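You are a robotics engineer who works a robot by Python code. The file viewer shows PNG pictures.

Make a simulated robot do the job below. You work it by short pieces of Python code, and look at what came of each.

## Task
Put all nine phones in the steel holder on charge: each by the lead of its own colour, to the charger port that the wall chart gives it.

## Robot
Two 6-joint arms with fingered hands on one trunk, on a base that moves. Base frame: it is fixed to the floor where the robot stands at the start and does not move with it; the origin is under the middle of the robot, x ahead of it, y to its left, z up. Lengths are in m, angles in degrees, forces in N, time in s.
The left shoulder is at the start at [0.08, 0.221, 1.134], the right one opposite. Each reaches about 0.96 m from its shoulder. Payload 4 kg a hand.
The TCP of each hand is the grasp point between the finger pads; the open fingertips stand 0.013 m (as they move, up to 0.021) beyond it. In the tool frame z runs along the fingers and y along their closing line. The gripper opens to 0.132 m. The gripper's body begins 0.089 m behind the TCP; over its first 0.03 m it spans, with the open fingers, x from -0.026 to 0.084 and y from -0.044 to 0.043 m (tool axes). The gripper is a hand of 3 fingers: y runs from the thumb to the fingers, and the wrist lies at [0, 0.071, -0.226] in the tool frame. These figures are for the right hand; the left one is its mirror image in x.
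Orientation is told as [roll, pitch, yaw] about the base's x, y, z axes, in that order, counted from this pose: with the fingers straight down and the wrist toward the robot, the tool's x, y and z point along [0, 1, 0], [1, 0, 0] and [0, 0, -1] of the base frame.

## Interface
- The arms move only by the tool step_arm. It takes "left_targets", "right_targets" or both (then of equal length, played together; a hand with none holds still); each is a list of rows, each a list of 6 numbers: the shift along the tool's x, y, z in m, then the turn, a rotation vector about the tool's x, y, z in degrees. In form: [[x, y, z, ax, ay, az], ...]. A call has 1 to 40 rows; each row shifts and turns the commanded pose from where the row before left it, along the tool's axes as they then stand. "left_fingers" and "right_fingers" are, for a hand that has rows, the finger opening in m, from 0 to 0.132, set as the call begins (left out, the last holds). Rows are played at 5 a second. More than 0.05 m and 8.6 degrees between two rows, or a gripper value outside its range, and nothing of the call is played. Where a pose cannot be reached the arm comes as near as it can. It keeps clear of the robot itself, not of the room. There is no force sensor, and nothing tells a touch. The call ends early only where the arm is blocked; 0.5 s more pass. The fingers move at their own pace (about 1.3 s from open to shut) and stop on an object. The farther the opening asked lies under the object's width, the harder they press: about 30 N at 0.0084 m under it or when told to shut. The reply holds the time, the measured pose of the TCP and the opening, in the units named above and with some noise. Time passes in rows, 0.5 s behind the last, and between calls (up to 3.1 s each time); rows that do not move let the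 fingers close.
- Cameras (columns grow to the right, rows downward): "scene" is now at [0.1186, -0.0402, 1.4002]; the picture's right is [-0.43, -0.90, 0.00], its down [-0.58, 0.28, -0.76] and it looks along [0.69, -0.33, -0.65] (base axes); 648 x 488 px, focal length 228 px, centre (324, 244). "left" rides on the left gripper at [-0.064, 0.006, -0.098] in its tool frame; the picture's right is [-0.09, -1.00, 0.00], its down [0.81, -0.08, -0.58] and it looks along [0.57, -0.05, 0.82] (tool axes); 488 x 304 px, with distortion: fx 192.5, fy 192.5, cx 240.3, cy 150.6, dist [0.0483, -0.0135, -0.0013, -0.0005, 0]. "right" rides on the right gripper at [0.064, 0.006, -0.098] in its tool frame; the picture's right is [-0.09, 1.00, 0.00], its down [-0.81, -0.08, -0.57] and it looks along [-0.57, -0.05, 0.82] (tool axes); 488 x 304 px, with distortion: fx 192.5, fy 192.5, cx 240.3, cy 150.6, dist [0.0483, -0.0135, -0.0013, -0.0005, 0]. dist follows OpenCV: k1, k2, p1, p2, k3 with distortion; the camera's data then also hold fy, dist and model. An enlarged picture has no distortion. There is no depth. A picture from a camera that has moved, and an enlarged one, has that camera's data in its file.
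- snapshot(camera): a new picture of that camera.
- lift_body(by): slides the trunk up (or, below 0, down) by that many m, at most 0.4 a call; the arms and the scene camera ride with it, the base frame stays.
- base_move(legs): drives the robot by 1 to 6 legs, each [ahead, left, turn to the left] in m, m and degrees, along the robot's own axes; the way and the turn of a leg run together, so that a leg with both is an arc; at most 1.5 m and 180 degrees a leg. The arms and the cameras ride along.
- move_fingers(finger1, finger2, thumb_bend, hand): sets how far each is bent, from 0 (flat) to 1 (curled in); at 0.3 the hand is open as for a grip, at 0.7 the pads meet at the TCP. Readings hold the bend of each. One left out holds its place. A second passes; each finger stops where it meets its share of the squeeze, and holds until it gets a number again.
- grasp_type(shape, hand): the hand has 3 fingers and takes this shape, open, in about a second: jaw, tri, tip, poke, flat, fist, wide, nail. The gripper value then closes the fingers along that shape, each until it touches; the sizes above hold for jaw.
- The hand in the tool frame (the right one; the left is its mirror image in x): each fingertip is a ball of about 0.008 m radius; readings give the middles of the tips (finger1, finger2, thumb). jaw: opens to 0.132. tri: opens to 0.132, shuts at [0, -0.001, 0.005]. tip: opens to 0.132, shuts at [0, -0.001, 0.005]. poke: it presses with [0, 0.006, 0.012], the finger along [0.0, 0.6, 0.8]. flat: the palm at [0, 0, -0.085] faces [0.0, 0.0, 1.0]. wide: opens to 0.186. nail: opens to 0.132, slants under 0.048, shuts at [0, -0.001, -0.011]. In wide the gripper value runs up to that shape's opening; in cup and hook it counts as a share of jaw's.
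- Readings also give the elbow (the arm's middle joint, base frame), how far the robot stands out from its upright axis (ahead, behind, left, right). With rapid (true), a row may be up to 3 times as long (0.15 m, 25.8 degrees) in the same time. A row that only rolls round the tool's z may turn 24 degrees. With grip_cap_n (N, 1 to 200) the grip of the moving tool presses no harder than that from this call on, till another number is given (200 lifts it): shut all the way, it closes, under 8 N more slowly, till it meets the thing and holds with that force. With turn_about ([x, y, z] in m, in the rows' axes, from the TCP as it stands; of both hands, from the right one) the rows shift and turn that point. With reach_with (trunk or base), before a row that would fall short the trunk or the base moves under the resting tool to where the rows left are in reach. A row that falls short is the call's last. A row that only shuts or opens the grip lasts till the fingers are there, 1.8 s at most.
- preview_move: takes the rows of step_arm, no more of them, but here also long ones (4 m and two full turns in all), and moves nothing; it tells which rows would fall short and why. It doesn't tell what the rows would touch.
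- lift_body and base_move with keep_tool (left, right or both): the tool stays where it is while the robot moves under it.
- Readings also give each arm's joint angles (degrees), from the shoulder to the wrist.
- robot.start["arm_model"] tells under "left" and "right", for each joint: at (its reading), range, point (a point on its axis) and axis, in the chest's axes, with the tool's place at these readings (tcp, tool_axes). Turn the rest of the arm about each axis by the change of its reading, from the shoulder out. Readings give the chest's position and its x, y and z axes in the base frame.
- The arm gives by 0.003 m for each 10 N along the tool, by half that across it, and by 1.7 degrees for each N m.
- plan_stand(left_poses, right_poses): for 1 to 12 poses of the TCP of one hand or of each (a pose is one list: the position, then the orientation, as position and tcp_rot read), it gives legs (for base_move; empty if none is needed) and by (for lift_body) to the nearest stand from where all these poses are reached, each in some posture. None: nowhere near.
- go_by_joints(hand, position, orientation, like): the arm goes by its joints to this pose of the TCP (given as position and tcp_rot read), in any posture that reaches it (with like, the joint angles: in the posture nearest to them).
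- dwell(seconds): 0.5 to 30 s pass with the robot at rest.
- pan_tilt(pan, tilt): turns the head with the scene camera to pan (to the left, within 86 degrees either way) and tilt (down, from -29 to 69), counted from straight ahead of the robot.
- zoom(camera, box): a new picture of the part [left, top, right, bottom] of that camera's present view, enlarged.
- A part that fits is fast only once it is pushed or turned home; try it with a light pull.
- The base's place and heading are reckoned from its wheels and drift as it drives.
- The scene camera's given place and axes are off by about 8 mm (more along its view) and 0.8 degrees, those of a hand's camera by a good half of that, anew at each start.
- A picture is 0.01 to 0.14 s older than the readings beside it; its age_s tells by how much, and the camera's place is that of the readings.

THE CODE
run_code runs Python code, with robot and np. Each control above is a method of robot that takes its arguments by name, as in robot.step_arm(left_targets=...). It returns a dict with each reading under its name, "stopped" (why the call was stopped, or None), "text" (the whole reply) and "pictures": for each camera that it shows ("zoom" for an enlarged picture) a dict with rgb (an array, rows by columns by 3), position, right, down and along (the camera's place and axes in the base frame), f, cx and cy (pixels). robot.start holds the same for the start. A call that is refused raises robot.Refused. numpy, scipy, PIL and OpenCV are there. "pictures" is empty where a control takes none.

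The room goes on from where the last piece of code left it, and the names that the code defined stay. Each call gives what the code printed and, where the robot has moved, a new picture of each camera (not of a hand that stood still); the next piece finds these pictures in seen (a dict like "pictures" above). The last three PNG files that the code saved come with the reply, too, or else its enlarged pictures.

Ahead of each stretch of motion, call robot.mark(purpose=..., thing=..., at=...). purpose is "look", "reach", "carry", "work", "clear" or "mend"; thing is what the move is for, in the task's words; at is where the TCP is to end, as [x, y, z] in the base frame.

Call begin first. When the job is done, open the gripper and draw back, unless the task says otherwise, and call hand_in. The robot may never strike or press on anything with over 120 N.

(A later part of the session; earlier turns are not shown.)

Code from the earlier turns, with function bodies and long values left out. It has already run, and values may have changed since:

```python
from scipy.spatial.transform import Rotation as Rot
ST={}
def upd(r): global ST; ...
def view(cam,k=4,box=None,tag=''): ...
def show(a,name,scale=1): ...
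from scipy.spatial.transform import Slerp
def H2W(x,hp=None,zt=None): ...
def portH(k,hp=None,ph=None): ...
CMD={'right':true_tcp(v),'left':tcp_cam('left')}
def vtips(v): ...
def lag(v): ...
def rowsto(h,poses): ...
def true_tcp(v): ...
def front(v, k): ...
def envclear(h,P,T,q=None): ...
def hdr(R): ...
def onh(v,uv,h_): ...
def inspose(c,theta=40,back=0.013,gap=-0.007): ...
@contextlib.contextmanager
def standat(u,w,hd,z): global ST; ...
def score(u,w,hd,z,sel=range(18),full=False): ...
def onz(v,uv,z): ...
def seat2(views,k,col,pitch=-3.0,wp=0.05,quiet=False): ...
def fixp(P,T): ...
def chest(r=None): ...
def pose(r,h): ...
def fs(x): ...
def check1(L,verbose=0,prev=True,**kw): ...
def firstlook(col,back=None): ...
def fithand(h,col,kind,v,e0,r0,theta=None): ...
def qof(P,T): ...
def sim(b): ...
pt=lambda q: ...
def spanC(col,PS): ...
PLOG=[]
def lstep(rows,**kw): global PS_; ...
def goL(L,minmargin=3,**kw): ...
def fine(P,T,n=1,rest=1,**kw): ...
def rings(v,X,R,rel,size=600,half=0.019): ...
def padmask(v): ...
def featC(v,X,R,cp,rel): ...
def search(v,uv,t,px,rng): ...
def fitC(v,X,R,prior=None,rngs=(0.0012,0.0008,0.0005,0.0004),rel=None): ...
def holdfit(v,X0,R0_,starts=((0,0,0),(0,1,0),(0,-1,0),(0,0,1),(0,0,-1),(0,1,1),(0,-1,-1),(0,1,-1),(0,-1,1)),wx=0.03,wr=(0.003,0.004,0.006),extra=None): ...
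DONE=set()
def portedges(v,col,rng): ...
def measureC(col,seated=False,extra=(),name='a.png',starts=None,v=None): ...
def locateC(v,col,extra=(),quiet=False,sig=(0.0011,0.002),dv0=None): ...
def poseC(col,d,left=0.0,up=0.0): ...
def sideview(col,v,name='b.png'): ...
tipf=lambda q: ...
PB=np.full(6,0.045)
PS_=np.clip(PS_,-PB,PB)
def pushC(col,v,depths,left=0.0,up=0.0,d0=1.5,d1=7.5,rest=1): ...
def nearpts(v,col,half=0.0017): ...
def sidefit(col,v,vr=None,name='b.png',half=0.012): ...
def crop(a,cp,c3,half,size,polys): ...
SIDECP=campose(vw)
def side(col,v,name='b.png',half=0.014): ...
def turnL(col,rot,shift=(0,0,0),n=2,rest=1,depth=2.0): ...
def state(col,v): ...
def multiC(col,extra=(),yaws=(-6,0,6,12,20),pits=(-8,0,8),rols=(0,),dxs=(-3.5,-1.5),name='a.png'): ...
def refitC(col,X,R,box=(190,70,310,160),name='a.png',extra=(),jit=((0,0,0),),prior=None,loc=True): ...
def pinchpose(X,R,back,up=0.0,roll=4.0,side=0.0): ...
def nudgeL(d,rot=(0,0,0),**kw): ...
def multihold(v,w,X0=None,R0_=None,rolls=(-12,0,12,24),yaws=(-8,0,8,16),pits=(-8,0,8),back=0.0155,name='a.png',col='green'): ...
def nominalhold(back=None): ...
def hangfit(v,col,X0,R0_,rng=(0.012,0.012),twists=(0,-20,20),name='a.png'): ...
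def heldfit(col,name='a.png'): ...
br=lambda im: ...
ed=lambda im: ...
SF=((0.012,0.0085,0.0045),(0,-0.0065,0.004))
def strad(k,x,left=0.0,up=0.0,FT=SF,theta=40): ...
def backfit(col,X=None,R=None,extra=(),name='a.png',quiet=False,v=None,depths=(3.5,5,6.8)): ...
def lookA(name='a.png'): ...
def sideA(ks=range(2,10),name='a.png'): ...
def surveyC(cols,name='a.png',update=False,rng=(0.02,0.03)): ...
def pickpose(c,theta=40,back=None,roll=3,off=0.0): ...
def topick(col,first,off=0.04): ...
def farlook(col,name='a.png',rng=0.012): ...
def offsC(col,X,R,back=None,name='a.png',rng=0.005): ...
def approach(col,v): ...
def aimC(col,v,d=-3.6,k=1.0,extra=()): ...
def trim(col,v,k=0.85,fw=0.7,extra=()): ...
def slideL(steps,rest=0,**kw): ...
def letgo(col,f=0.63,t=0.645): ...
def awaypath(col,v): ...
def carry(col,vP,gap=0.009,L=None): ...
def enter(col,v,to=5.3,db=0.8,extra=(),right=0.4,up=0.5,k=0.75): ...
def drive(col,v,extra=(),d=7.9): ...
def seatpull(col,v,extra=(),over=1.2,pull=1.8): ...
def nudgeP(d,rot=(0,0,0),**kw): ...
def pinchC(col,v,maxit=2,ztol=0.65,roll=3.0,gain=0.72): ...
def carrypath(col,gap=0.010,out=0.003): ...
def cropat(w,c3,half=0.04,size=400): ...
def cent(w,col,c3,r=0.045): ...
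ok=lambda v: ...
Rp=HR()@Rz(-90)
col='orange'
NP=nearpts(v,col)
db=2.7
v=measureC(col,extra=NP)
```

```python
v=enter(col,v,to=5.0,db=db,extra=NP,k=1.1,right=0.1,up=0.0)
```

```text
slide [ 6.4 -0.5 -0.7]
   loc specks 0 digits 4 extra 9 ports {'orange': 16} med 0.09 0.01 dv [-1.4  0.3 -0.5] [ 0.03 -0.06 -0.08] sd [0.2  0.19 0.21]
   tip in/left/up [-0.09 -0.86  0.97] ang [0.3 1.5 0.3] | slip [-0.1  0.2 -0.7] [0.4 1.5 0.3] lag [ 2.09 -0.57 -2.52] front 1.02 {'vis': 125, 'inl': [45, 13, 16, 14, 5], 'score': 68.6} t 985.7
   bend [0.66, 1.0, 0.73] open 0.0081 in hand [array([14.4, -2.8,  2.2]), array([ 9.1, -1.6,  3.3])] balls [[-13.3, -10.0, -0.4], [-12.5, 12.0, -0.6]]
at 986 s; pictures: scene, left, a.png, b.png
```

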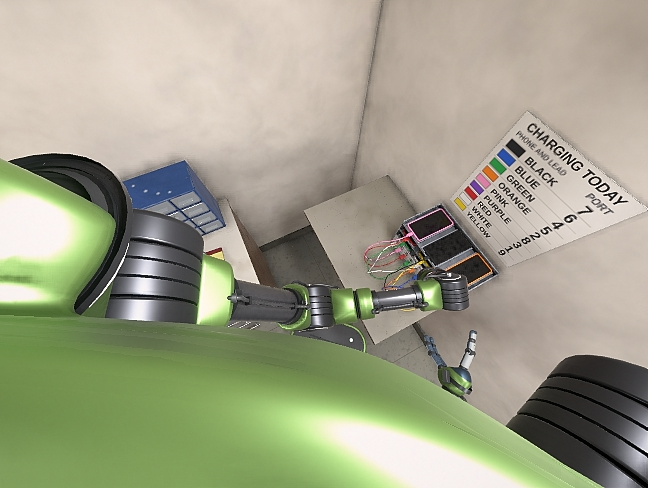

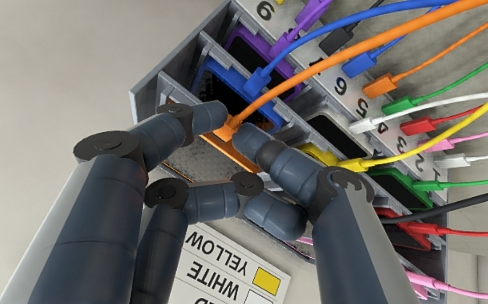

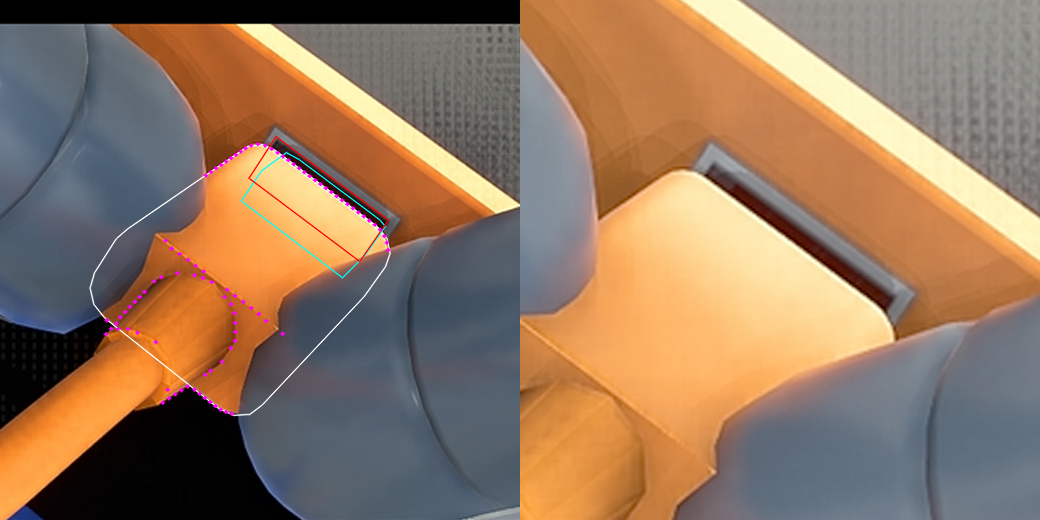

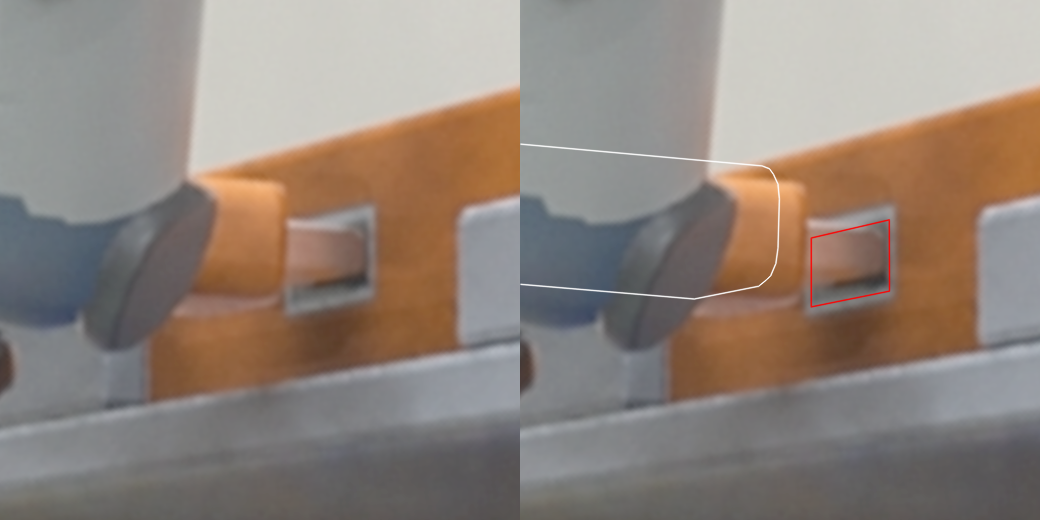

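```python
slideL([(1.2,0.1,-0.3),(1.4,0,-0.1),(1.4,0,0.2),(1.2,0,0.2)],rest=1,grip_cap_n=30)
v=measureC(col,seated=True,extra=NP);state(col,v);side(col,v)
```

```text
slide [5.2 0.1 0. ]
   loc specks 0 digits 4 extra 5 ports {} med 0.11 None dv [-1.6  0.5 -0.8] [-0.01  0.04 -0.07] sd [0.32 0.34 0.35]
   tip in/left/up [ 1.34 -0.63  1.02] ang [-0.1  1.3 -0.2] | slip [-0.8  0.1  0.1] [-0.4 -0.4 -0.4] lag [ 5.05 -0.71 -2.45] front 1.65 {'vis': 125, 'inl': [45, 14, 17, 12, 7], 'score': 69.5} t 986.8
   bend [0.66, 1.0, 0.73] open 0.008 in hand [array([13.6, -2.8,  2.3]), array([ 8.7, -2. ,  2.9])] balls [[-12.5, -10.2, -0.5], [-11.8, 11.9, -0.5]]
at 987 s; pictures: scene, a.png, b.png
```

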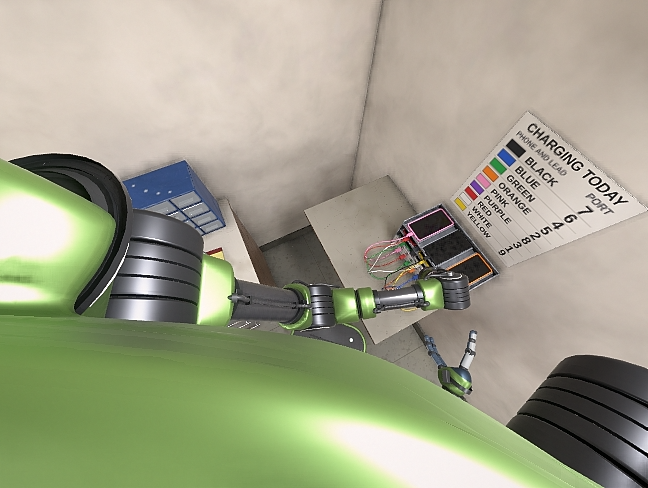

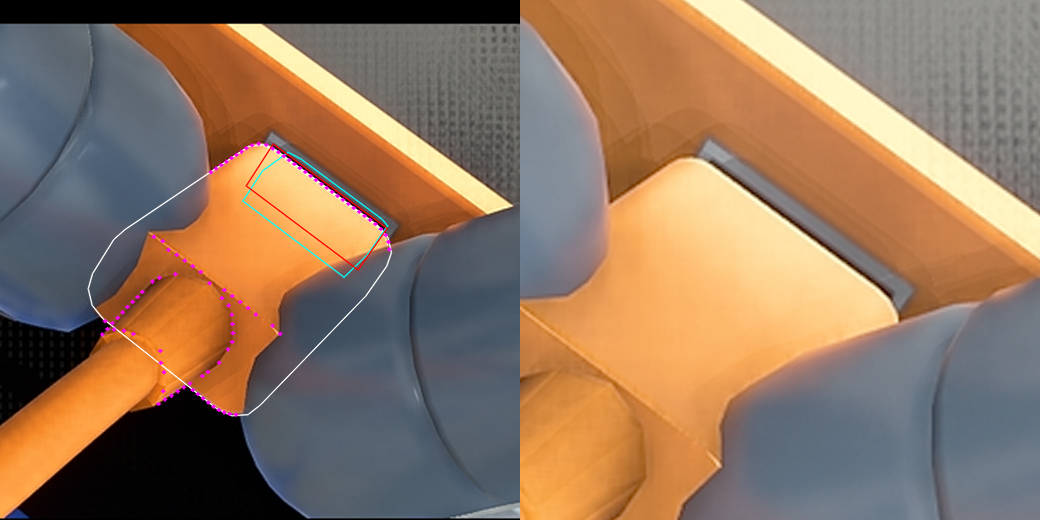

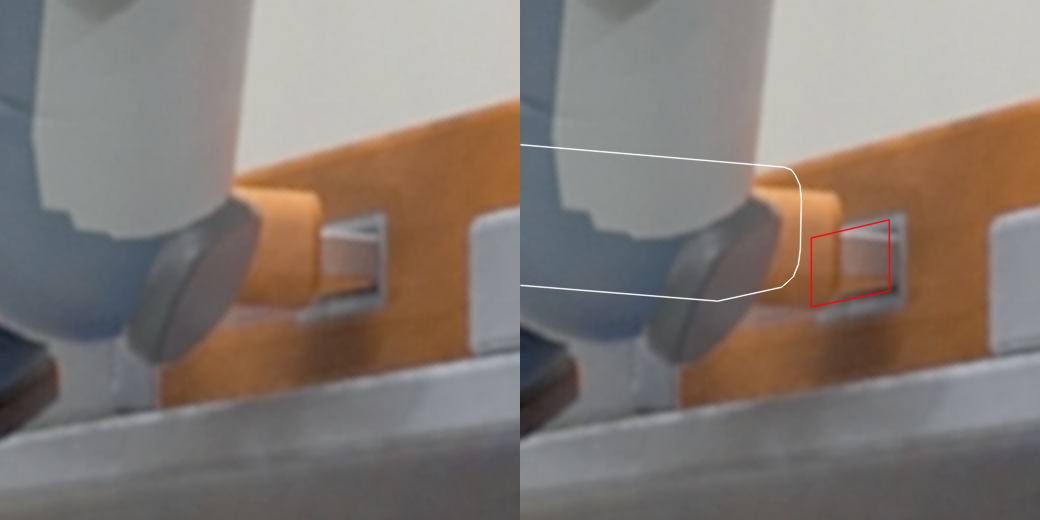

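```python
slideL([(1.2,0,-0.2),(1.5,0,0),(1.6,0,0.1),(1.6,0,0)],rest=1)
v=measureC(col,seated=True,extra=NP);state(col,v);side(col,v)
```

```text
slide [ 5.9  0.  -0.1]
   loc specks 0 digits 3 extra 9 ports {} med 0.15 None dv [-1.1  1.2 -0.2] [-0.02  0.1   0.  ] sd [0.3  0.29 0.28]
   tip in/left/up [ 8.12  1.33 -1.29] ang [5.6 1.1 4.9] | slip [-0.3  1.4 -1.6] [ 5.6 -0.1  5.2] lag [ 3.81 -0.64 -1.81] front 2.45 {'vis': 112, 'inl': [28, 0, 4, 6, 5], 'score': 32.6} t 988.1
   bend [0.69, 1.0, 0.73] open 0.0044 in hand [array([13.3, -1.2,  0.9]), array([14.2, -2.4,  8.2])] balls [[-14.9, -7.4, 0.3], [-10.5, 11.5, 0.1]]
at 988 s; pictures: scene, left, a.png, b.png
```

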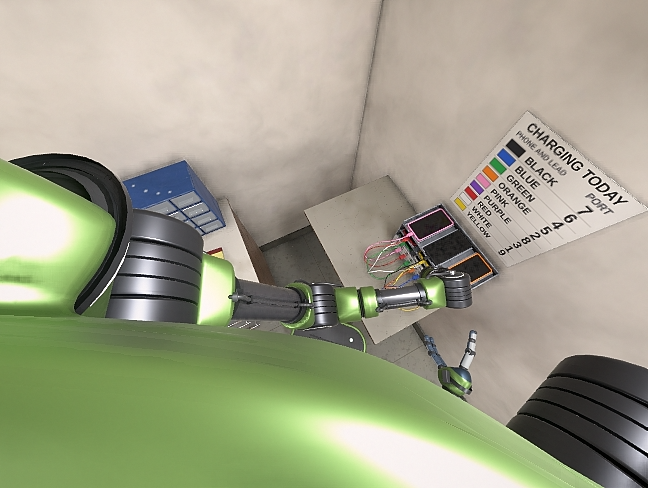

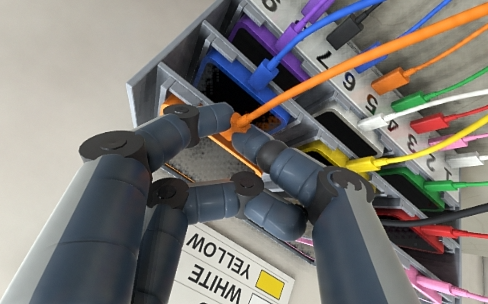

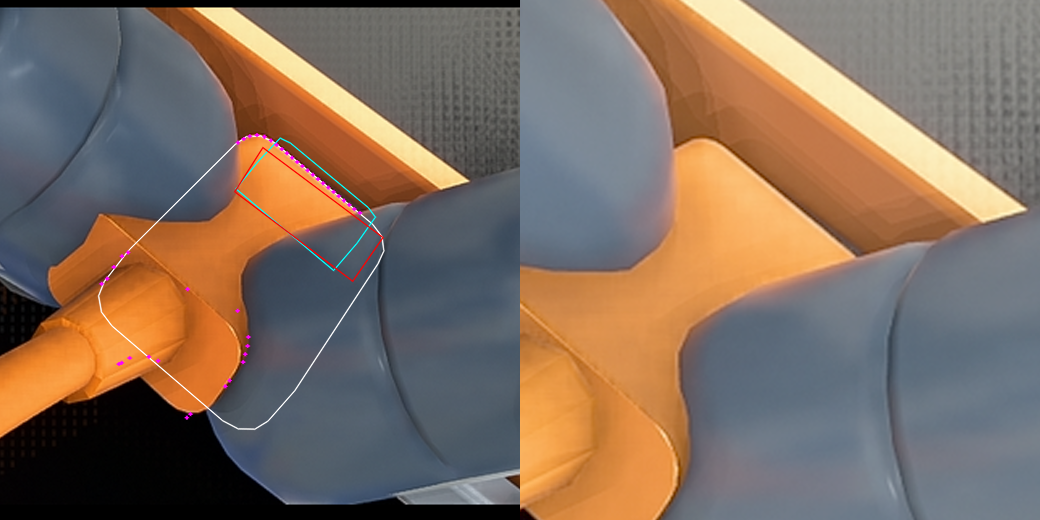

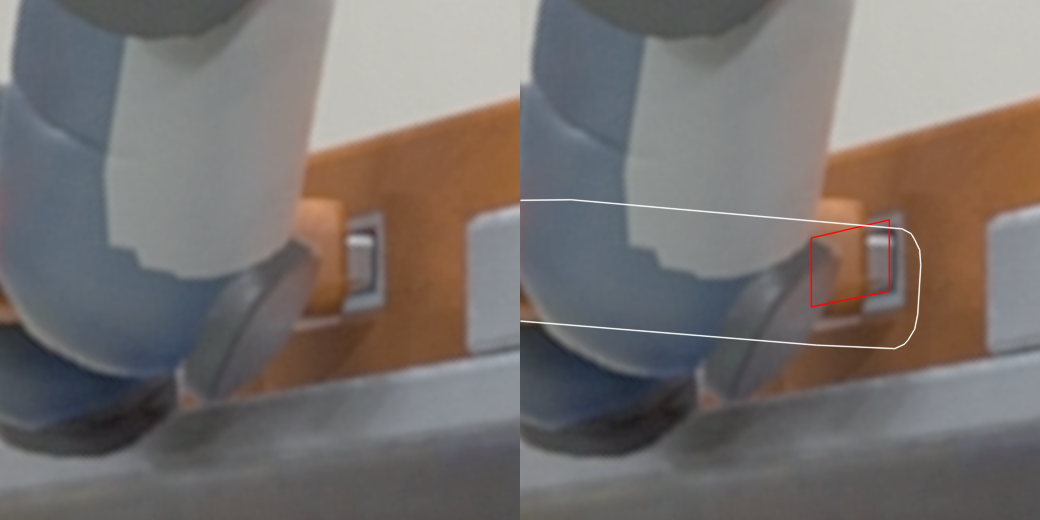

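```python
v=multiC(col,NP,yaws=(-14,-9,-4),pits=(-4,0,4),dxs=(-4.5,-3,-1.5));state(col,v);print(front(v,col));print(ST['left_fingertips'])
```

```text
loc specks 0 digits 3 extra 9 ports {} med 0.15 None dv [-1.1  1.2 -0.2] [-0.02  0.1   0.  ] sd [0.3  0.3  0.28]
   front [-3.31 -0.19  0.99] tip [ 3.66 -0.8   1.06] ang [ 0.8 -0.6 -5. ] lag [ 3.81 -0.64 -1.81] {'vis': 125, 'inl': [35, 22, 16, 8, 8], 'score': 62.4} balls [[-13.1, -8.0, -1.3], [-10.2, 11.2, 0.1]]
   bend [0.69, 1.0, 0.73] open 0.0044 in hand [array([ 8.8, -2.6,  2.7]), array([ 9.8, -3.4, -2. ])] balls [[-9.1, -8.7, -2.1], [-7.9, 10.8, -0.9]]
2.44
[[-0.0123, 0.0111, 0.0046], [0.0123, -0.0216, -0.044], [0.0006, -0.0033, 0.0022]]
at 988 s; pictures: a.png
```

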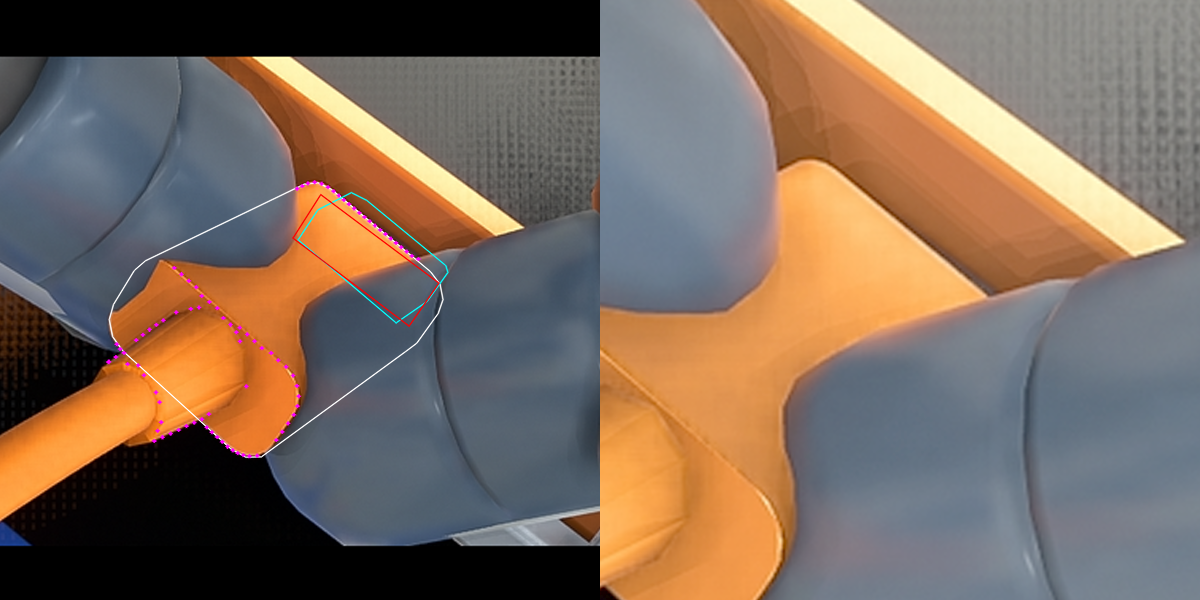

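```python
robot.mark(purpose='mend',thing='orange lead, phone-end plug: fingertips behind it',at=strad(col,-31)[0].round(3).tolist())
slideL([(-1.9,-0.4,-0.1),(-1.8,-0.4,-0.1)])
upd(robot.move_fingers(finger1=0.64,thumb_bend=0.66,hand='left'))
v=multiC(col,NP,yaws=(-8,-3,2),pits=(-4,0,4),dxs=(-4,-2.5));state(col,v);print(front(v,col));side(col,v);print(ST['left_fingertips'])
```

```text
slide [-3.7 -0.8 -0.2]
   loc specks 0 digits 3 extra 8 ports {} med 0.09 None dv [ 0.1  0.1 -0.1] [0.01 0.05 0.02] sd [0.24 0.27 0.23]
   front [-2.37 -0.19  0.62] tip [ 4.62 -0.5   0.91] ang [-1.7 -2.3 -2.5] lag [-0.02 -0.52 -1.98] {'vis': 187, 'inl': [109, 16, 14, 11, 6], 'score': 132.0} balls [[-9.9, -14.3, 1.6], [-14.3, 20.2, -6.4]]
   bend [0.64, 1.0, 0.66] open 0.0215 in hand [array([ 9.5, -1.7,  2.5]), array([ 7.3, -5.2,  0.1])] balls [[-6.9, -14.5, 0.8], [-13.1, 20.1, -5.9]]
2.48
[[-0.0117, 0.0179, 0.0049], [0.0123, -0.0216, -0.044], [0.0, -0.0158, 0.0033]]
at 990 s; pictures: scene, left, a.png, b.png
```

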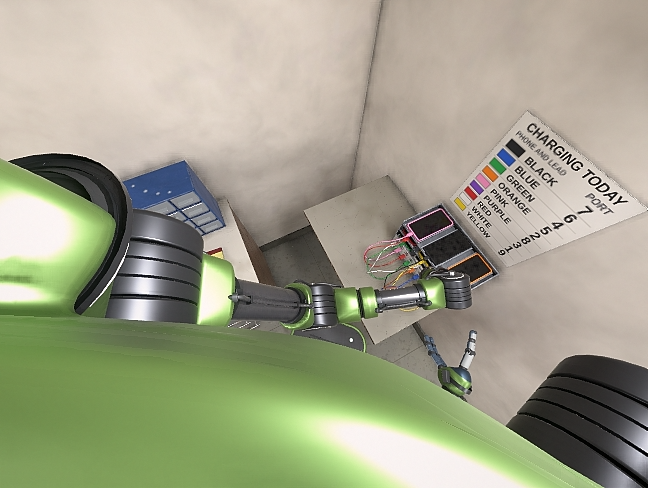

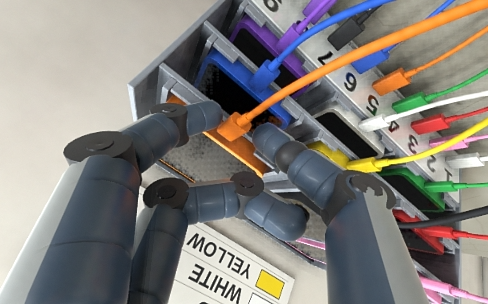

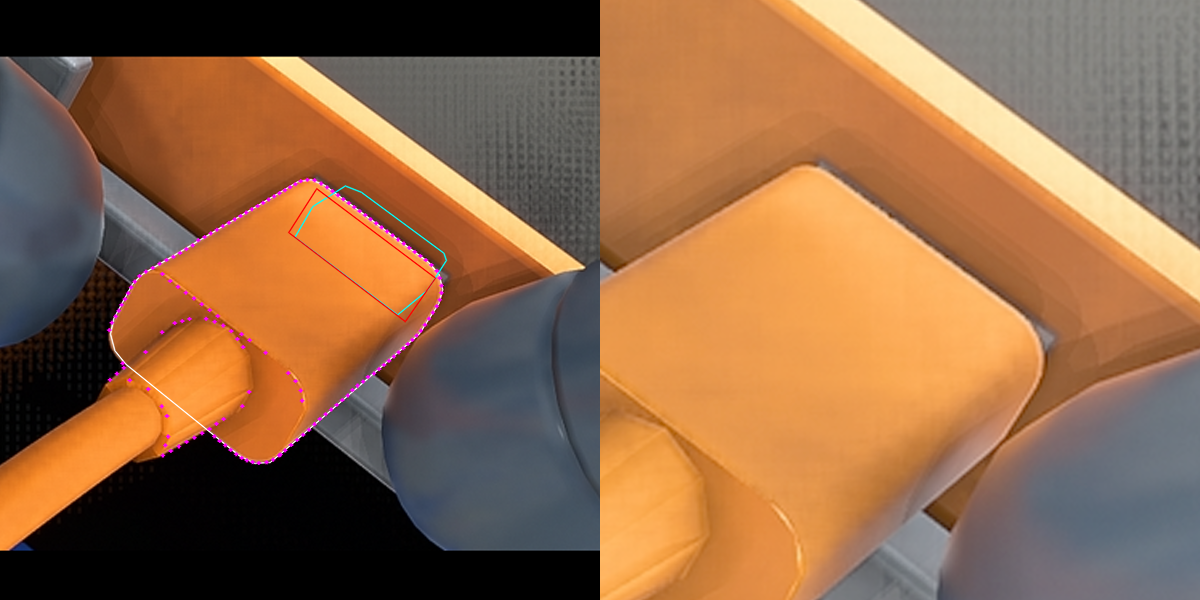

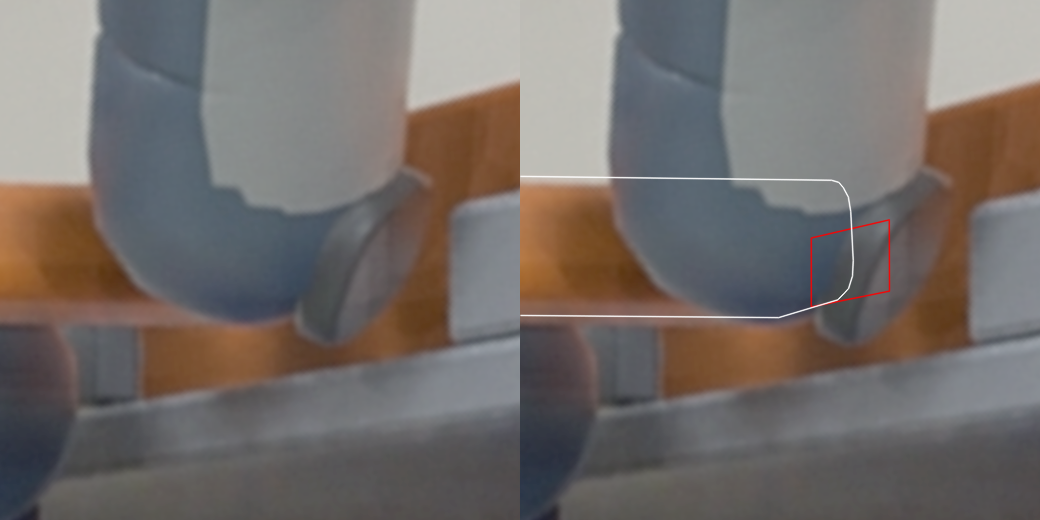

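```python
CMD['left']=true_tcp(v);P,T=CMD['left'];P2,T2=strad(col,-30.8,left=-0.3,up=0.4,FT=SF);O=H2W(portH(col))
sl=Slerp([0,1],Rot.from_matrix([T,T2]));ps=[]
for f in (0.15,0.42,0.72,1): ps.append((P+(P2-P)*f,sl(f).as_matrix()))
for p,R_ in ps: print(((p+np.array(ST['left_fingertips'])[[0,2]]@R_.T-O)@Rp*1000).round(1).tolist(),{k:round(x*1000) for k,x in envclear('left',p,R_).items()},qof(p,R_).round(0))
rows,_=rowsto('left',ps);t=robot.preview_move(left_targets=rows)['text'];assert 'fall short' not in t,t
lstep(rows+[[0]*6])
v=multiC(col,NP,yaws=(-4,0,4),pits=(-3,1),dxs=(-2.5,-1.2));side(col,v);print(front(v,col))
P,T=true_tcp(v);print('closed would be',((P+np.array([[-0.0124,0.0076,0.0049],[-0.0004,-0.0082,0.004]])@T.T-O)@Rp*1000).round(1).tolist())
```

```text
[[-12.3, -14.8, 2.0], [-17.5, 19.7, -5.8]] {'wall': 195, 'holder': 12, 'table': 166, 'desk': 379, 'body': 195} [-64.  21.  76. -29. -92. -32.]
[[-16.7, -15.5, 2.6], [-23.2, 18.7, -4.9]] {'wall': 200, 'holder': 16, 'table': 167, 'desk': 377, 'body': 191} [-65.  20.  76. -30. -93. -29.]
[[-21.5, -16.4, 3.4], [-29.6, 17.6, -3.9]] {'wall': 205, 'holder': 21, 'table': 168, 'desk': 376, 'body': 186} [-67.  20.  77. -31. -95. -26.]
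[[-26.0, -17.1, 4.2], [-35.6, 16.6, -2.9]] {'wall': 210, 'holder': 25, 'table': 169, 'desk': 374, 'body': 183} [-68.  19.  78. -32. -96. -22.]
   loc specks 3 digits 4 extra 8 ports {} med 0.12 None dv [-0.4  1.6 -2.2] [ 0.12 -0.06 -0.07] sd [0.27 0.22 0.3 ]
   front [-2.47 -0.02  0.73] tip [ 4.52 -0.31  0.98] ang [-1.6 -2.  -2.5] lag [ 0.4  -0.93 -1.67] {'vis': 167, 'inl': [86, 23, 16, 13, 10], 'score': 114.5} balls [[-26.4, -16.1, 5.8], [-36.0, 17.5, -1.3]]
2.73
closed would be [[-31.6, -8.5, 1.2], [-32.2, 11.3, 1.2]]
at 991 s; pictures: scene, left, a.png, b.png
```

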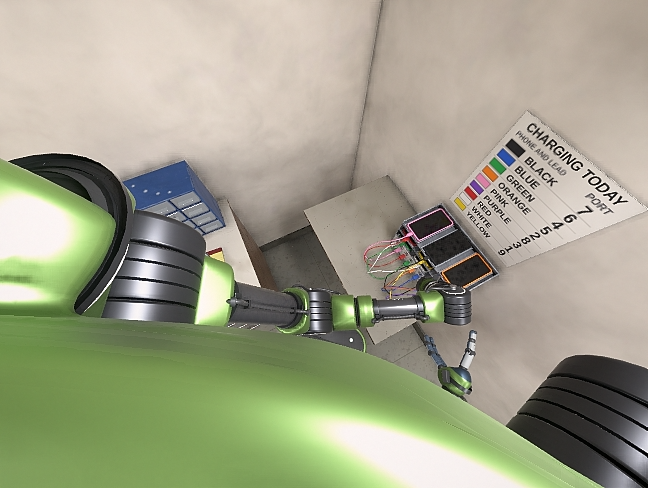

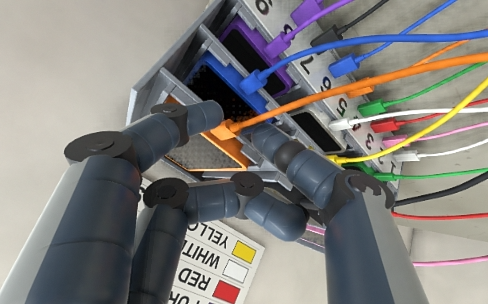

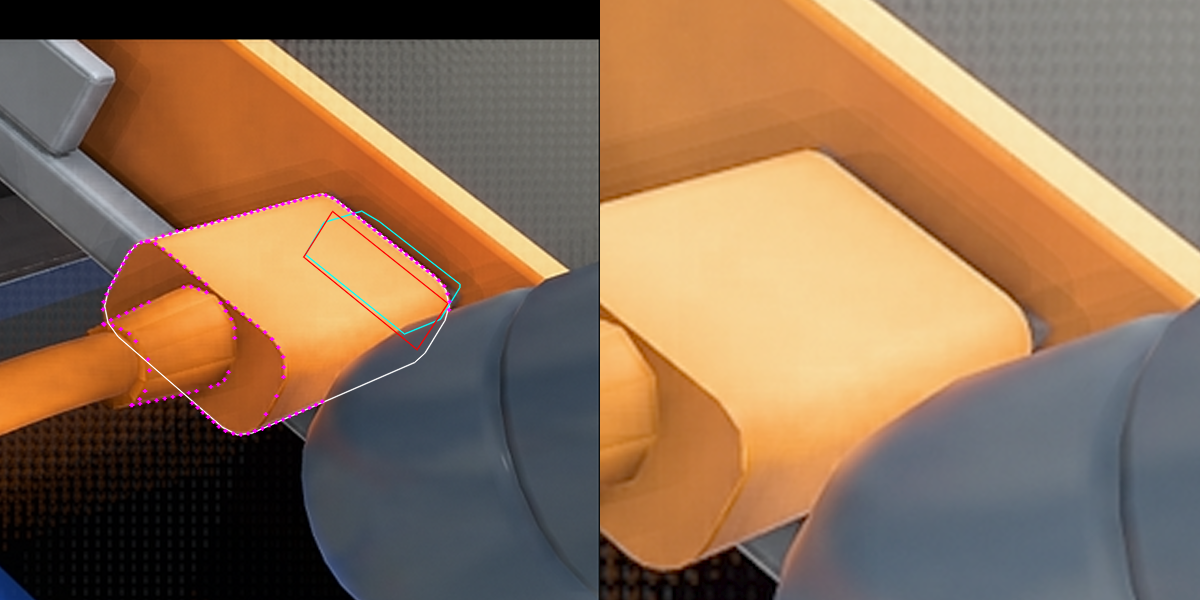

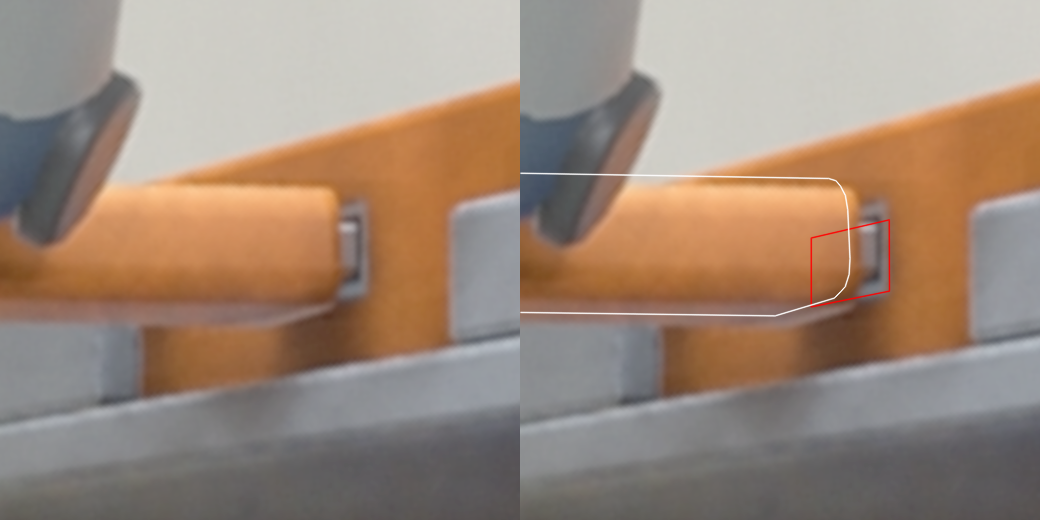

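```python
upd(robot.move_fingers(finger1=0.703,thumb_bend=0.715,hand='left'))
vv=view('left',4,[28,0,428,290],f'left {col} phone');locateC(vv,col,NP);b=((vtips(vv)-O)@Rp*1000)[[0,2]];print(b.round(1).tolist(),lag(vv),ST['left_bend'])
assert abs(b[:,1].mean())<2.4 and abs(b[:,2].mean())<2.0 and -33.5<b[:,0].mean()<-28
robot.mark(purpose='work',thing='orange lead, phone-end plug pressed home in the orange phone',at=(CMD['left'][0]+Rp@[0.012,-0.001,0]).round(3).tolist())
d=-26.5-b[:,0].mean()+6.8;la=-b[:,1].mean()*0.85;dn=-b[:,2].mean()*0.85
slideL([(round(d/7,2),round(la*f,2),round(dn*f+g,2)) for f,g in ((0.4,0),(0.4,0),(0.2,0),(0,0.2),(0,0.2),(0,0.2),(0,0.1))],rest=1)
v=backfit(col,extra=NP,depths=(5,6.8));side(col,v);print(ST['left_fingertips'])
```

```text
loc specks 3 digits 4 extra 8 ports {} med 0.12 None dv [-0.5  1.5 -2.1] [ 0.08 -0.03 -0.07] sd [0.26 0.21 0.29]
[[-31.0, -8.8, 1.4], [-32.5, 11.3, 2.5]] [ 0.12 -0.96 -1.75] [0.7, 1.0, 0.71]
slide [12.  -1.1 -1. ]
   loc specks 1 digits 3 extra 8 ports {} med 0.11 None dv [-0.5  1.  -0.5] [ 0.1  -0.06 -0.15] sd [0.3  0.29 0.32]
   tip [6.9  0.1  0.87] ang [ 0.3 -6.   1.4] lag [ 5.44  0.23 -0.3 ] front 3.01 {'vis': 89, 'inl': [44, 6, 2, 6, 7], 'score': 52.0} balls [[-24.7, -9.8, -1.0], [-24.7, 9.9, -0.4]] [0.71, 1.0, 0.7] t 994.0
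[[-0.0117, 0.0069, 0.0047], [0.0123, -0.0216, -0.044], [0.0008, -0.0082, 0.0038]]
at 994 s; pictures: scene, left, a.png, b.png
```

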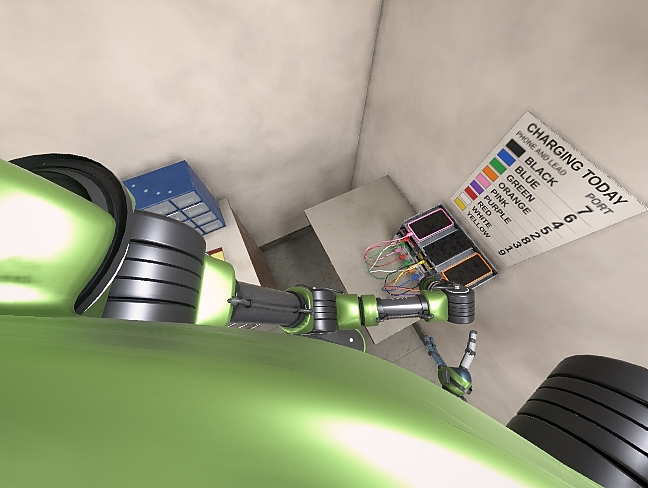

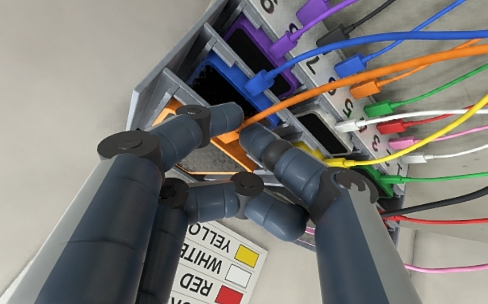

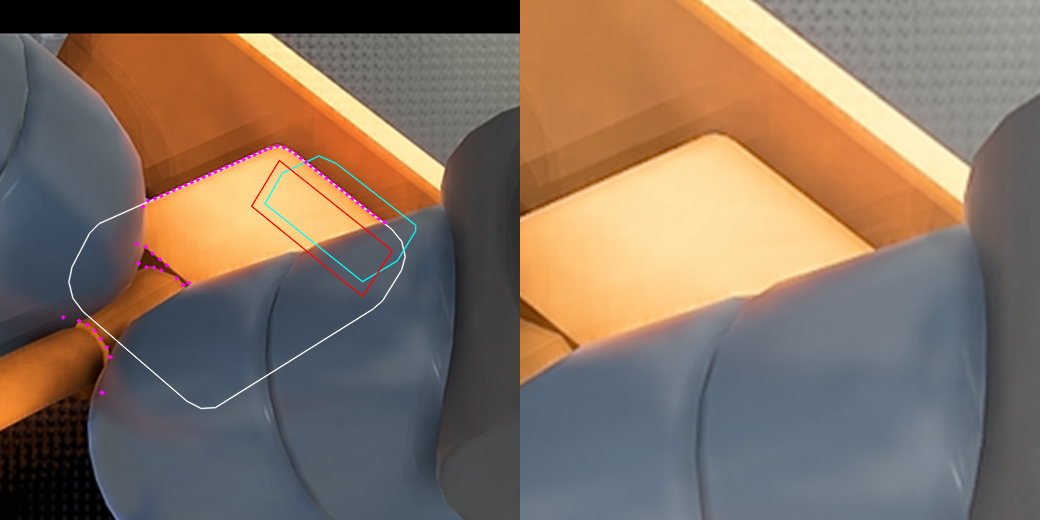

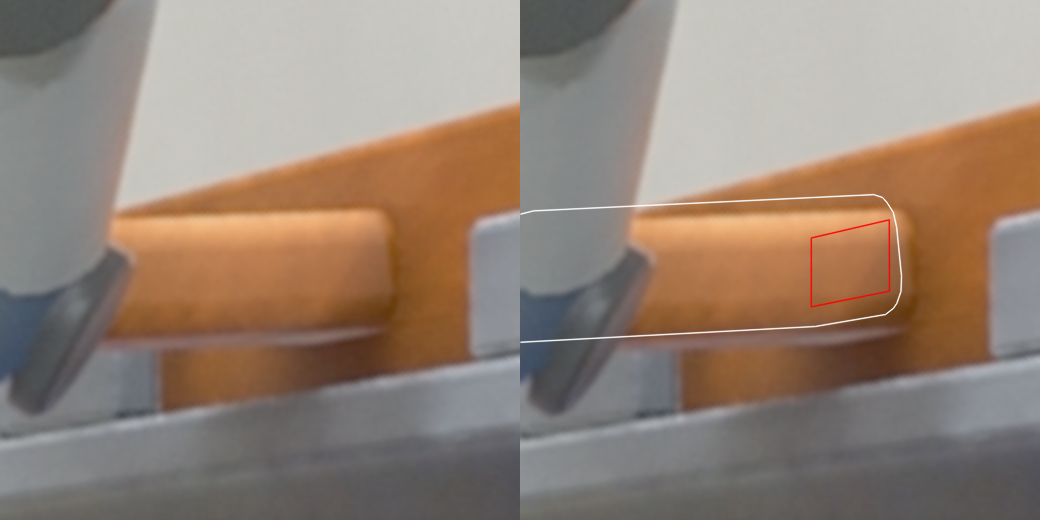

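```python
slideL([(0.5,0.1,1.0),(0.4,0.1,0.5),(0,0,0),(-3,0,-0.5),(-3,0,-0.5),(-3.0,0,-0.3)],rest=0)
v=backfit(col,extra=NP,depths=(5.5,6.8));side(col,v);print(ST['left_fingertips'])
```

```text
slide [-8.1  0.2  0.2]
   loc specks 3 digits 3 extra 8 ports {} med 0.1 None dv [-0.4  2.1 -0.6] [ 0.08 -0.16 -0.02] sd [0.26 0.21 0.3 ]
   tip [ 7.34 -0.21  0.58] ang [ 0.2 -3.  -0.3] lag [1.25 0.2  0.3 ] front 3.34 {'vis': 104, 'inl': [59, 13, 7, 6, 7], 'score': 75.7} balls [[-29.8, -8.7, -1.7], [-30.3, 11.0, -2.4]] [0.71, 1.0, 0.68] t 995.7
[[-0.0121, 0.0055, 0.0041], [0.0123, -0.0216, -0.044], [-0.0004, -0.0104, 0.0038]]
at 996 s; pictures: scene, left, a.png, b.png
```

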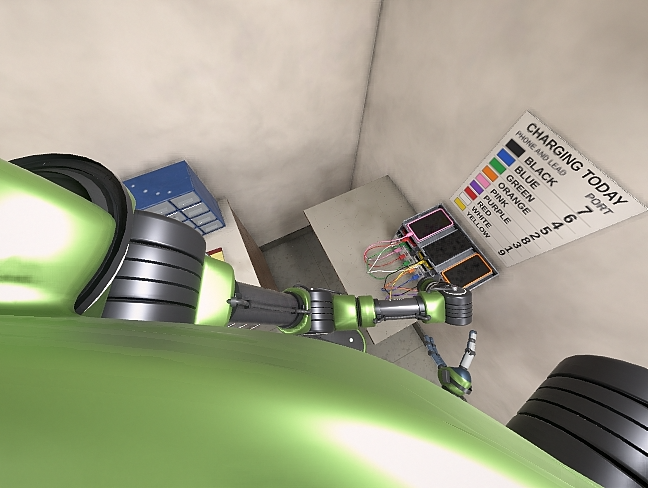

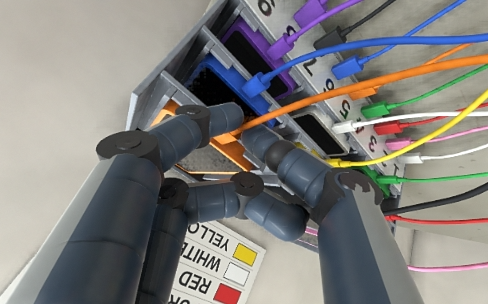

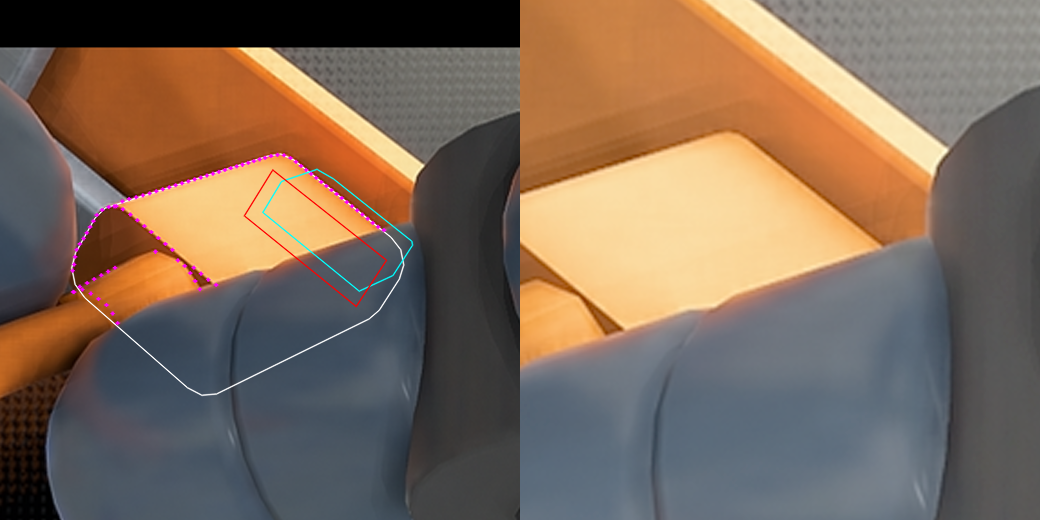

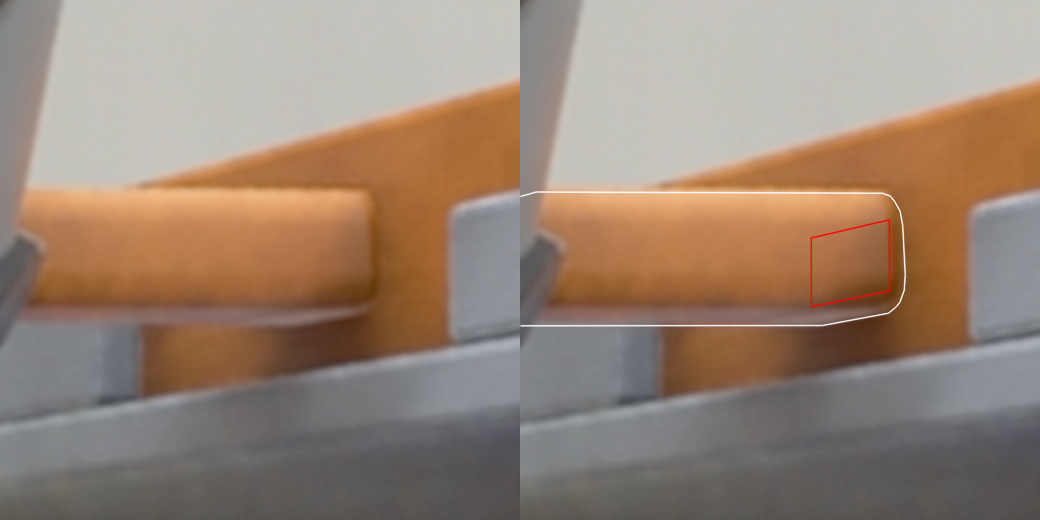

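```python
v=letgo(col,0.635,0.64);side(col,v);vB=v;print(DONE)
```

```text
loc specks 2 digits 3 extra 8 ports {} med 0.1 None dv [-0.3  2.  -0.6] [ 0.06 -0.13 -0.02] sd [0.26 0.26 0.29]
   front [-0.77 -0.66  0.63] tip [ 6.22 -0.61  0.95] ang [ 0.8 -2.6  0.5] lag [ 1.26 -0.05  0.43] {'vis': 183, 'inl': [107, 19, 13, 13, 7], 'score': 131.5} balls [[-23.1, -19.1, 3.5], [-34.7, 18.8, -6.2]]
   front 3.34 [0.63, 1.0, 0.63]
{'blue', 'purple', 'yellow', 'pink', 'orange', 'red', 'green', 'white', 'black'}
at 997 s; pictures: scene, left, a.png, b.png
```

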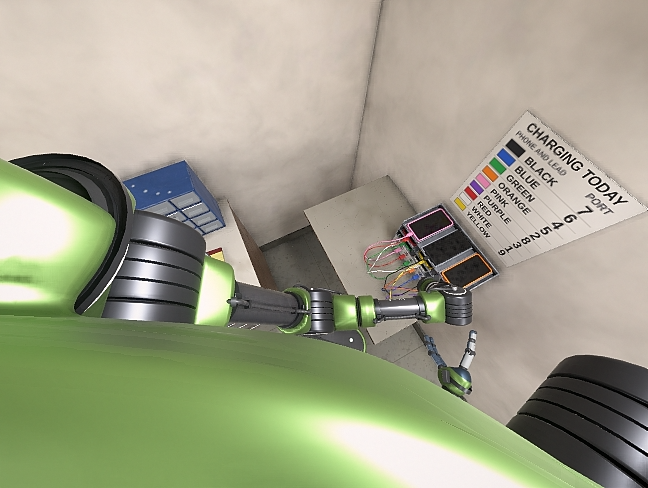

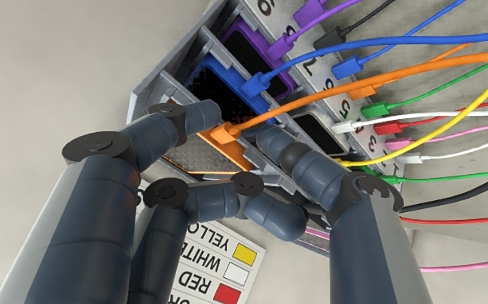

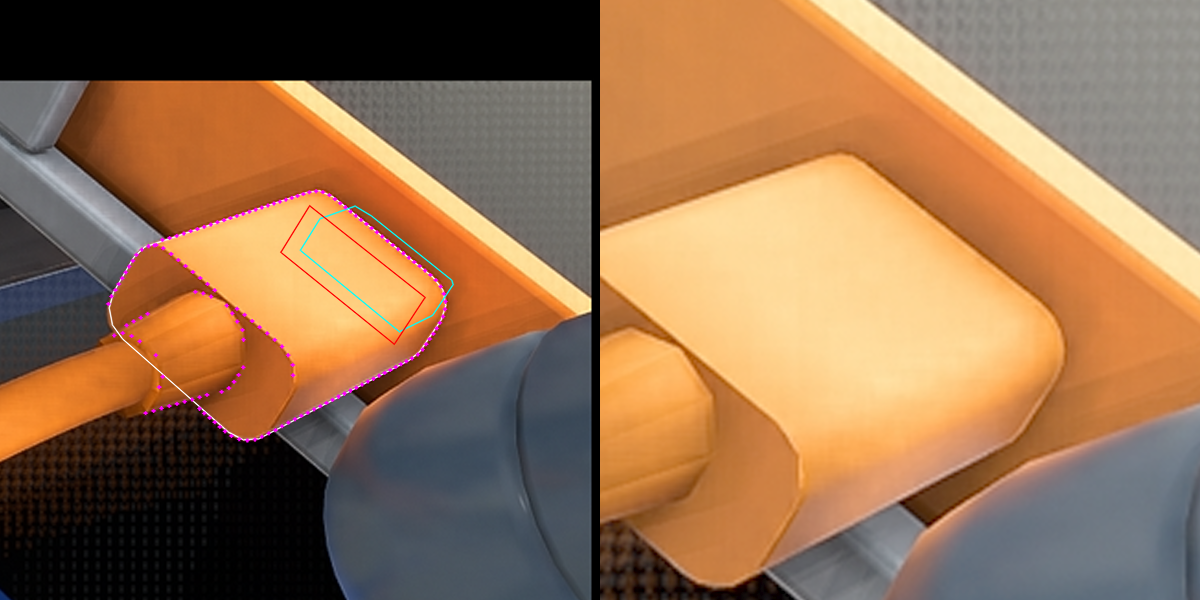

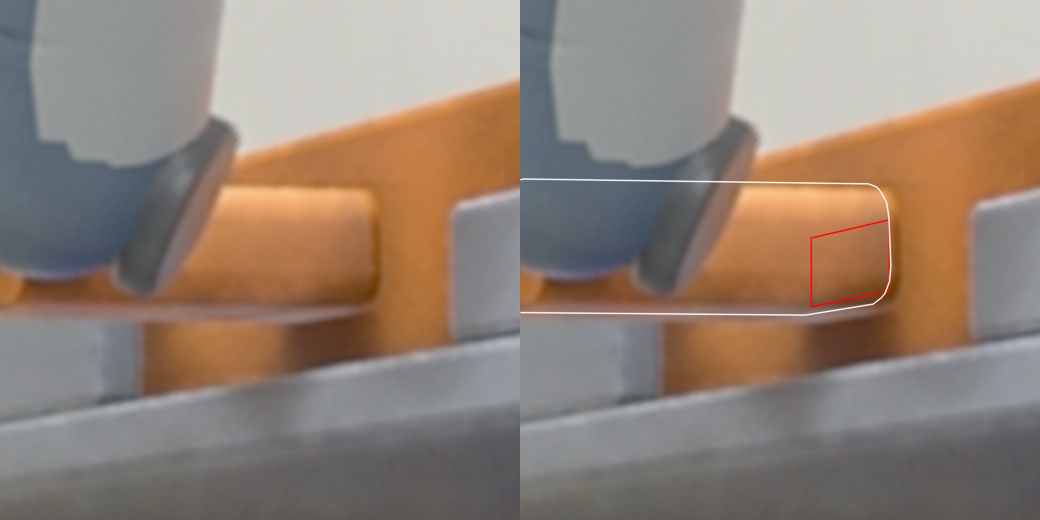

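```python
ims=[]
for row in (('pink','black','orange'),('red','yellow','blue'),('green','white','purple')):
    r=[]
    for c in row:
        c3_=H2W(portH(c)+[0,0.006,0]);dd=(c3_-SIDECP[0])@SIDECP[1];cc=np.array([240.3,150.6])+192.5*dd[:2]/dd[2]
        a=view('right',6,(cc[0]-40,cc[1]-25,cc[0]+40,cc[1]+25),'side');r.append(crop(a,SIDECP,c3_,0.018,340,[]))
    ims.append(np.hstack(r))
show(np.vstack(ims),'b.png');sideA()
```

```text
{2: np.float64(-1.8), 3: np.float64(0.55), 4: np.float64(0.55), 5: np.float64(0.65), 6: np.float64(1.1), 7: np.float64(0.65), 8: np.float64(0.7), 9: np.float64(0.6)}
at 997 s; pictures: b.png, a.png
```

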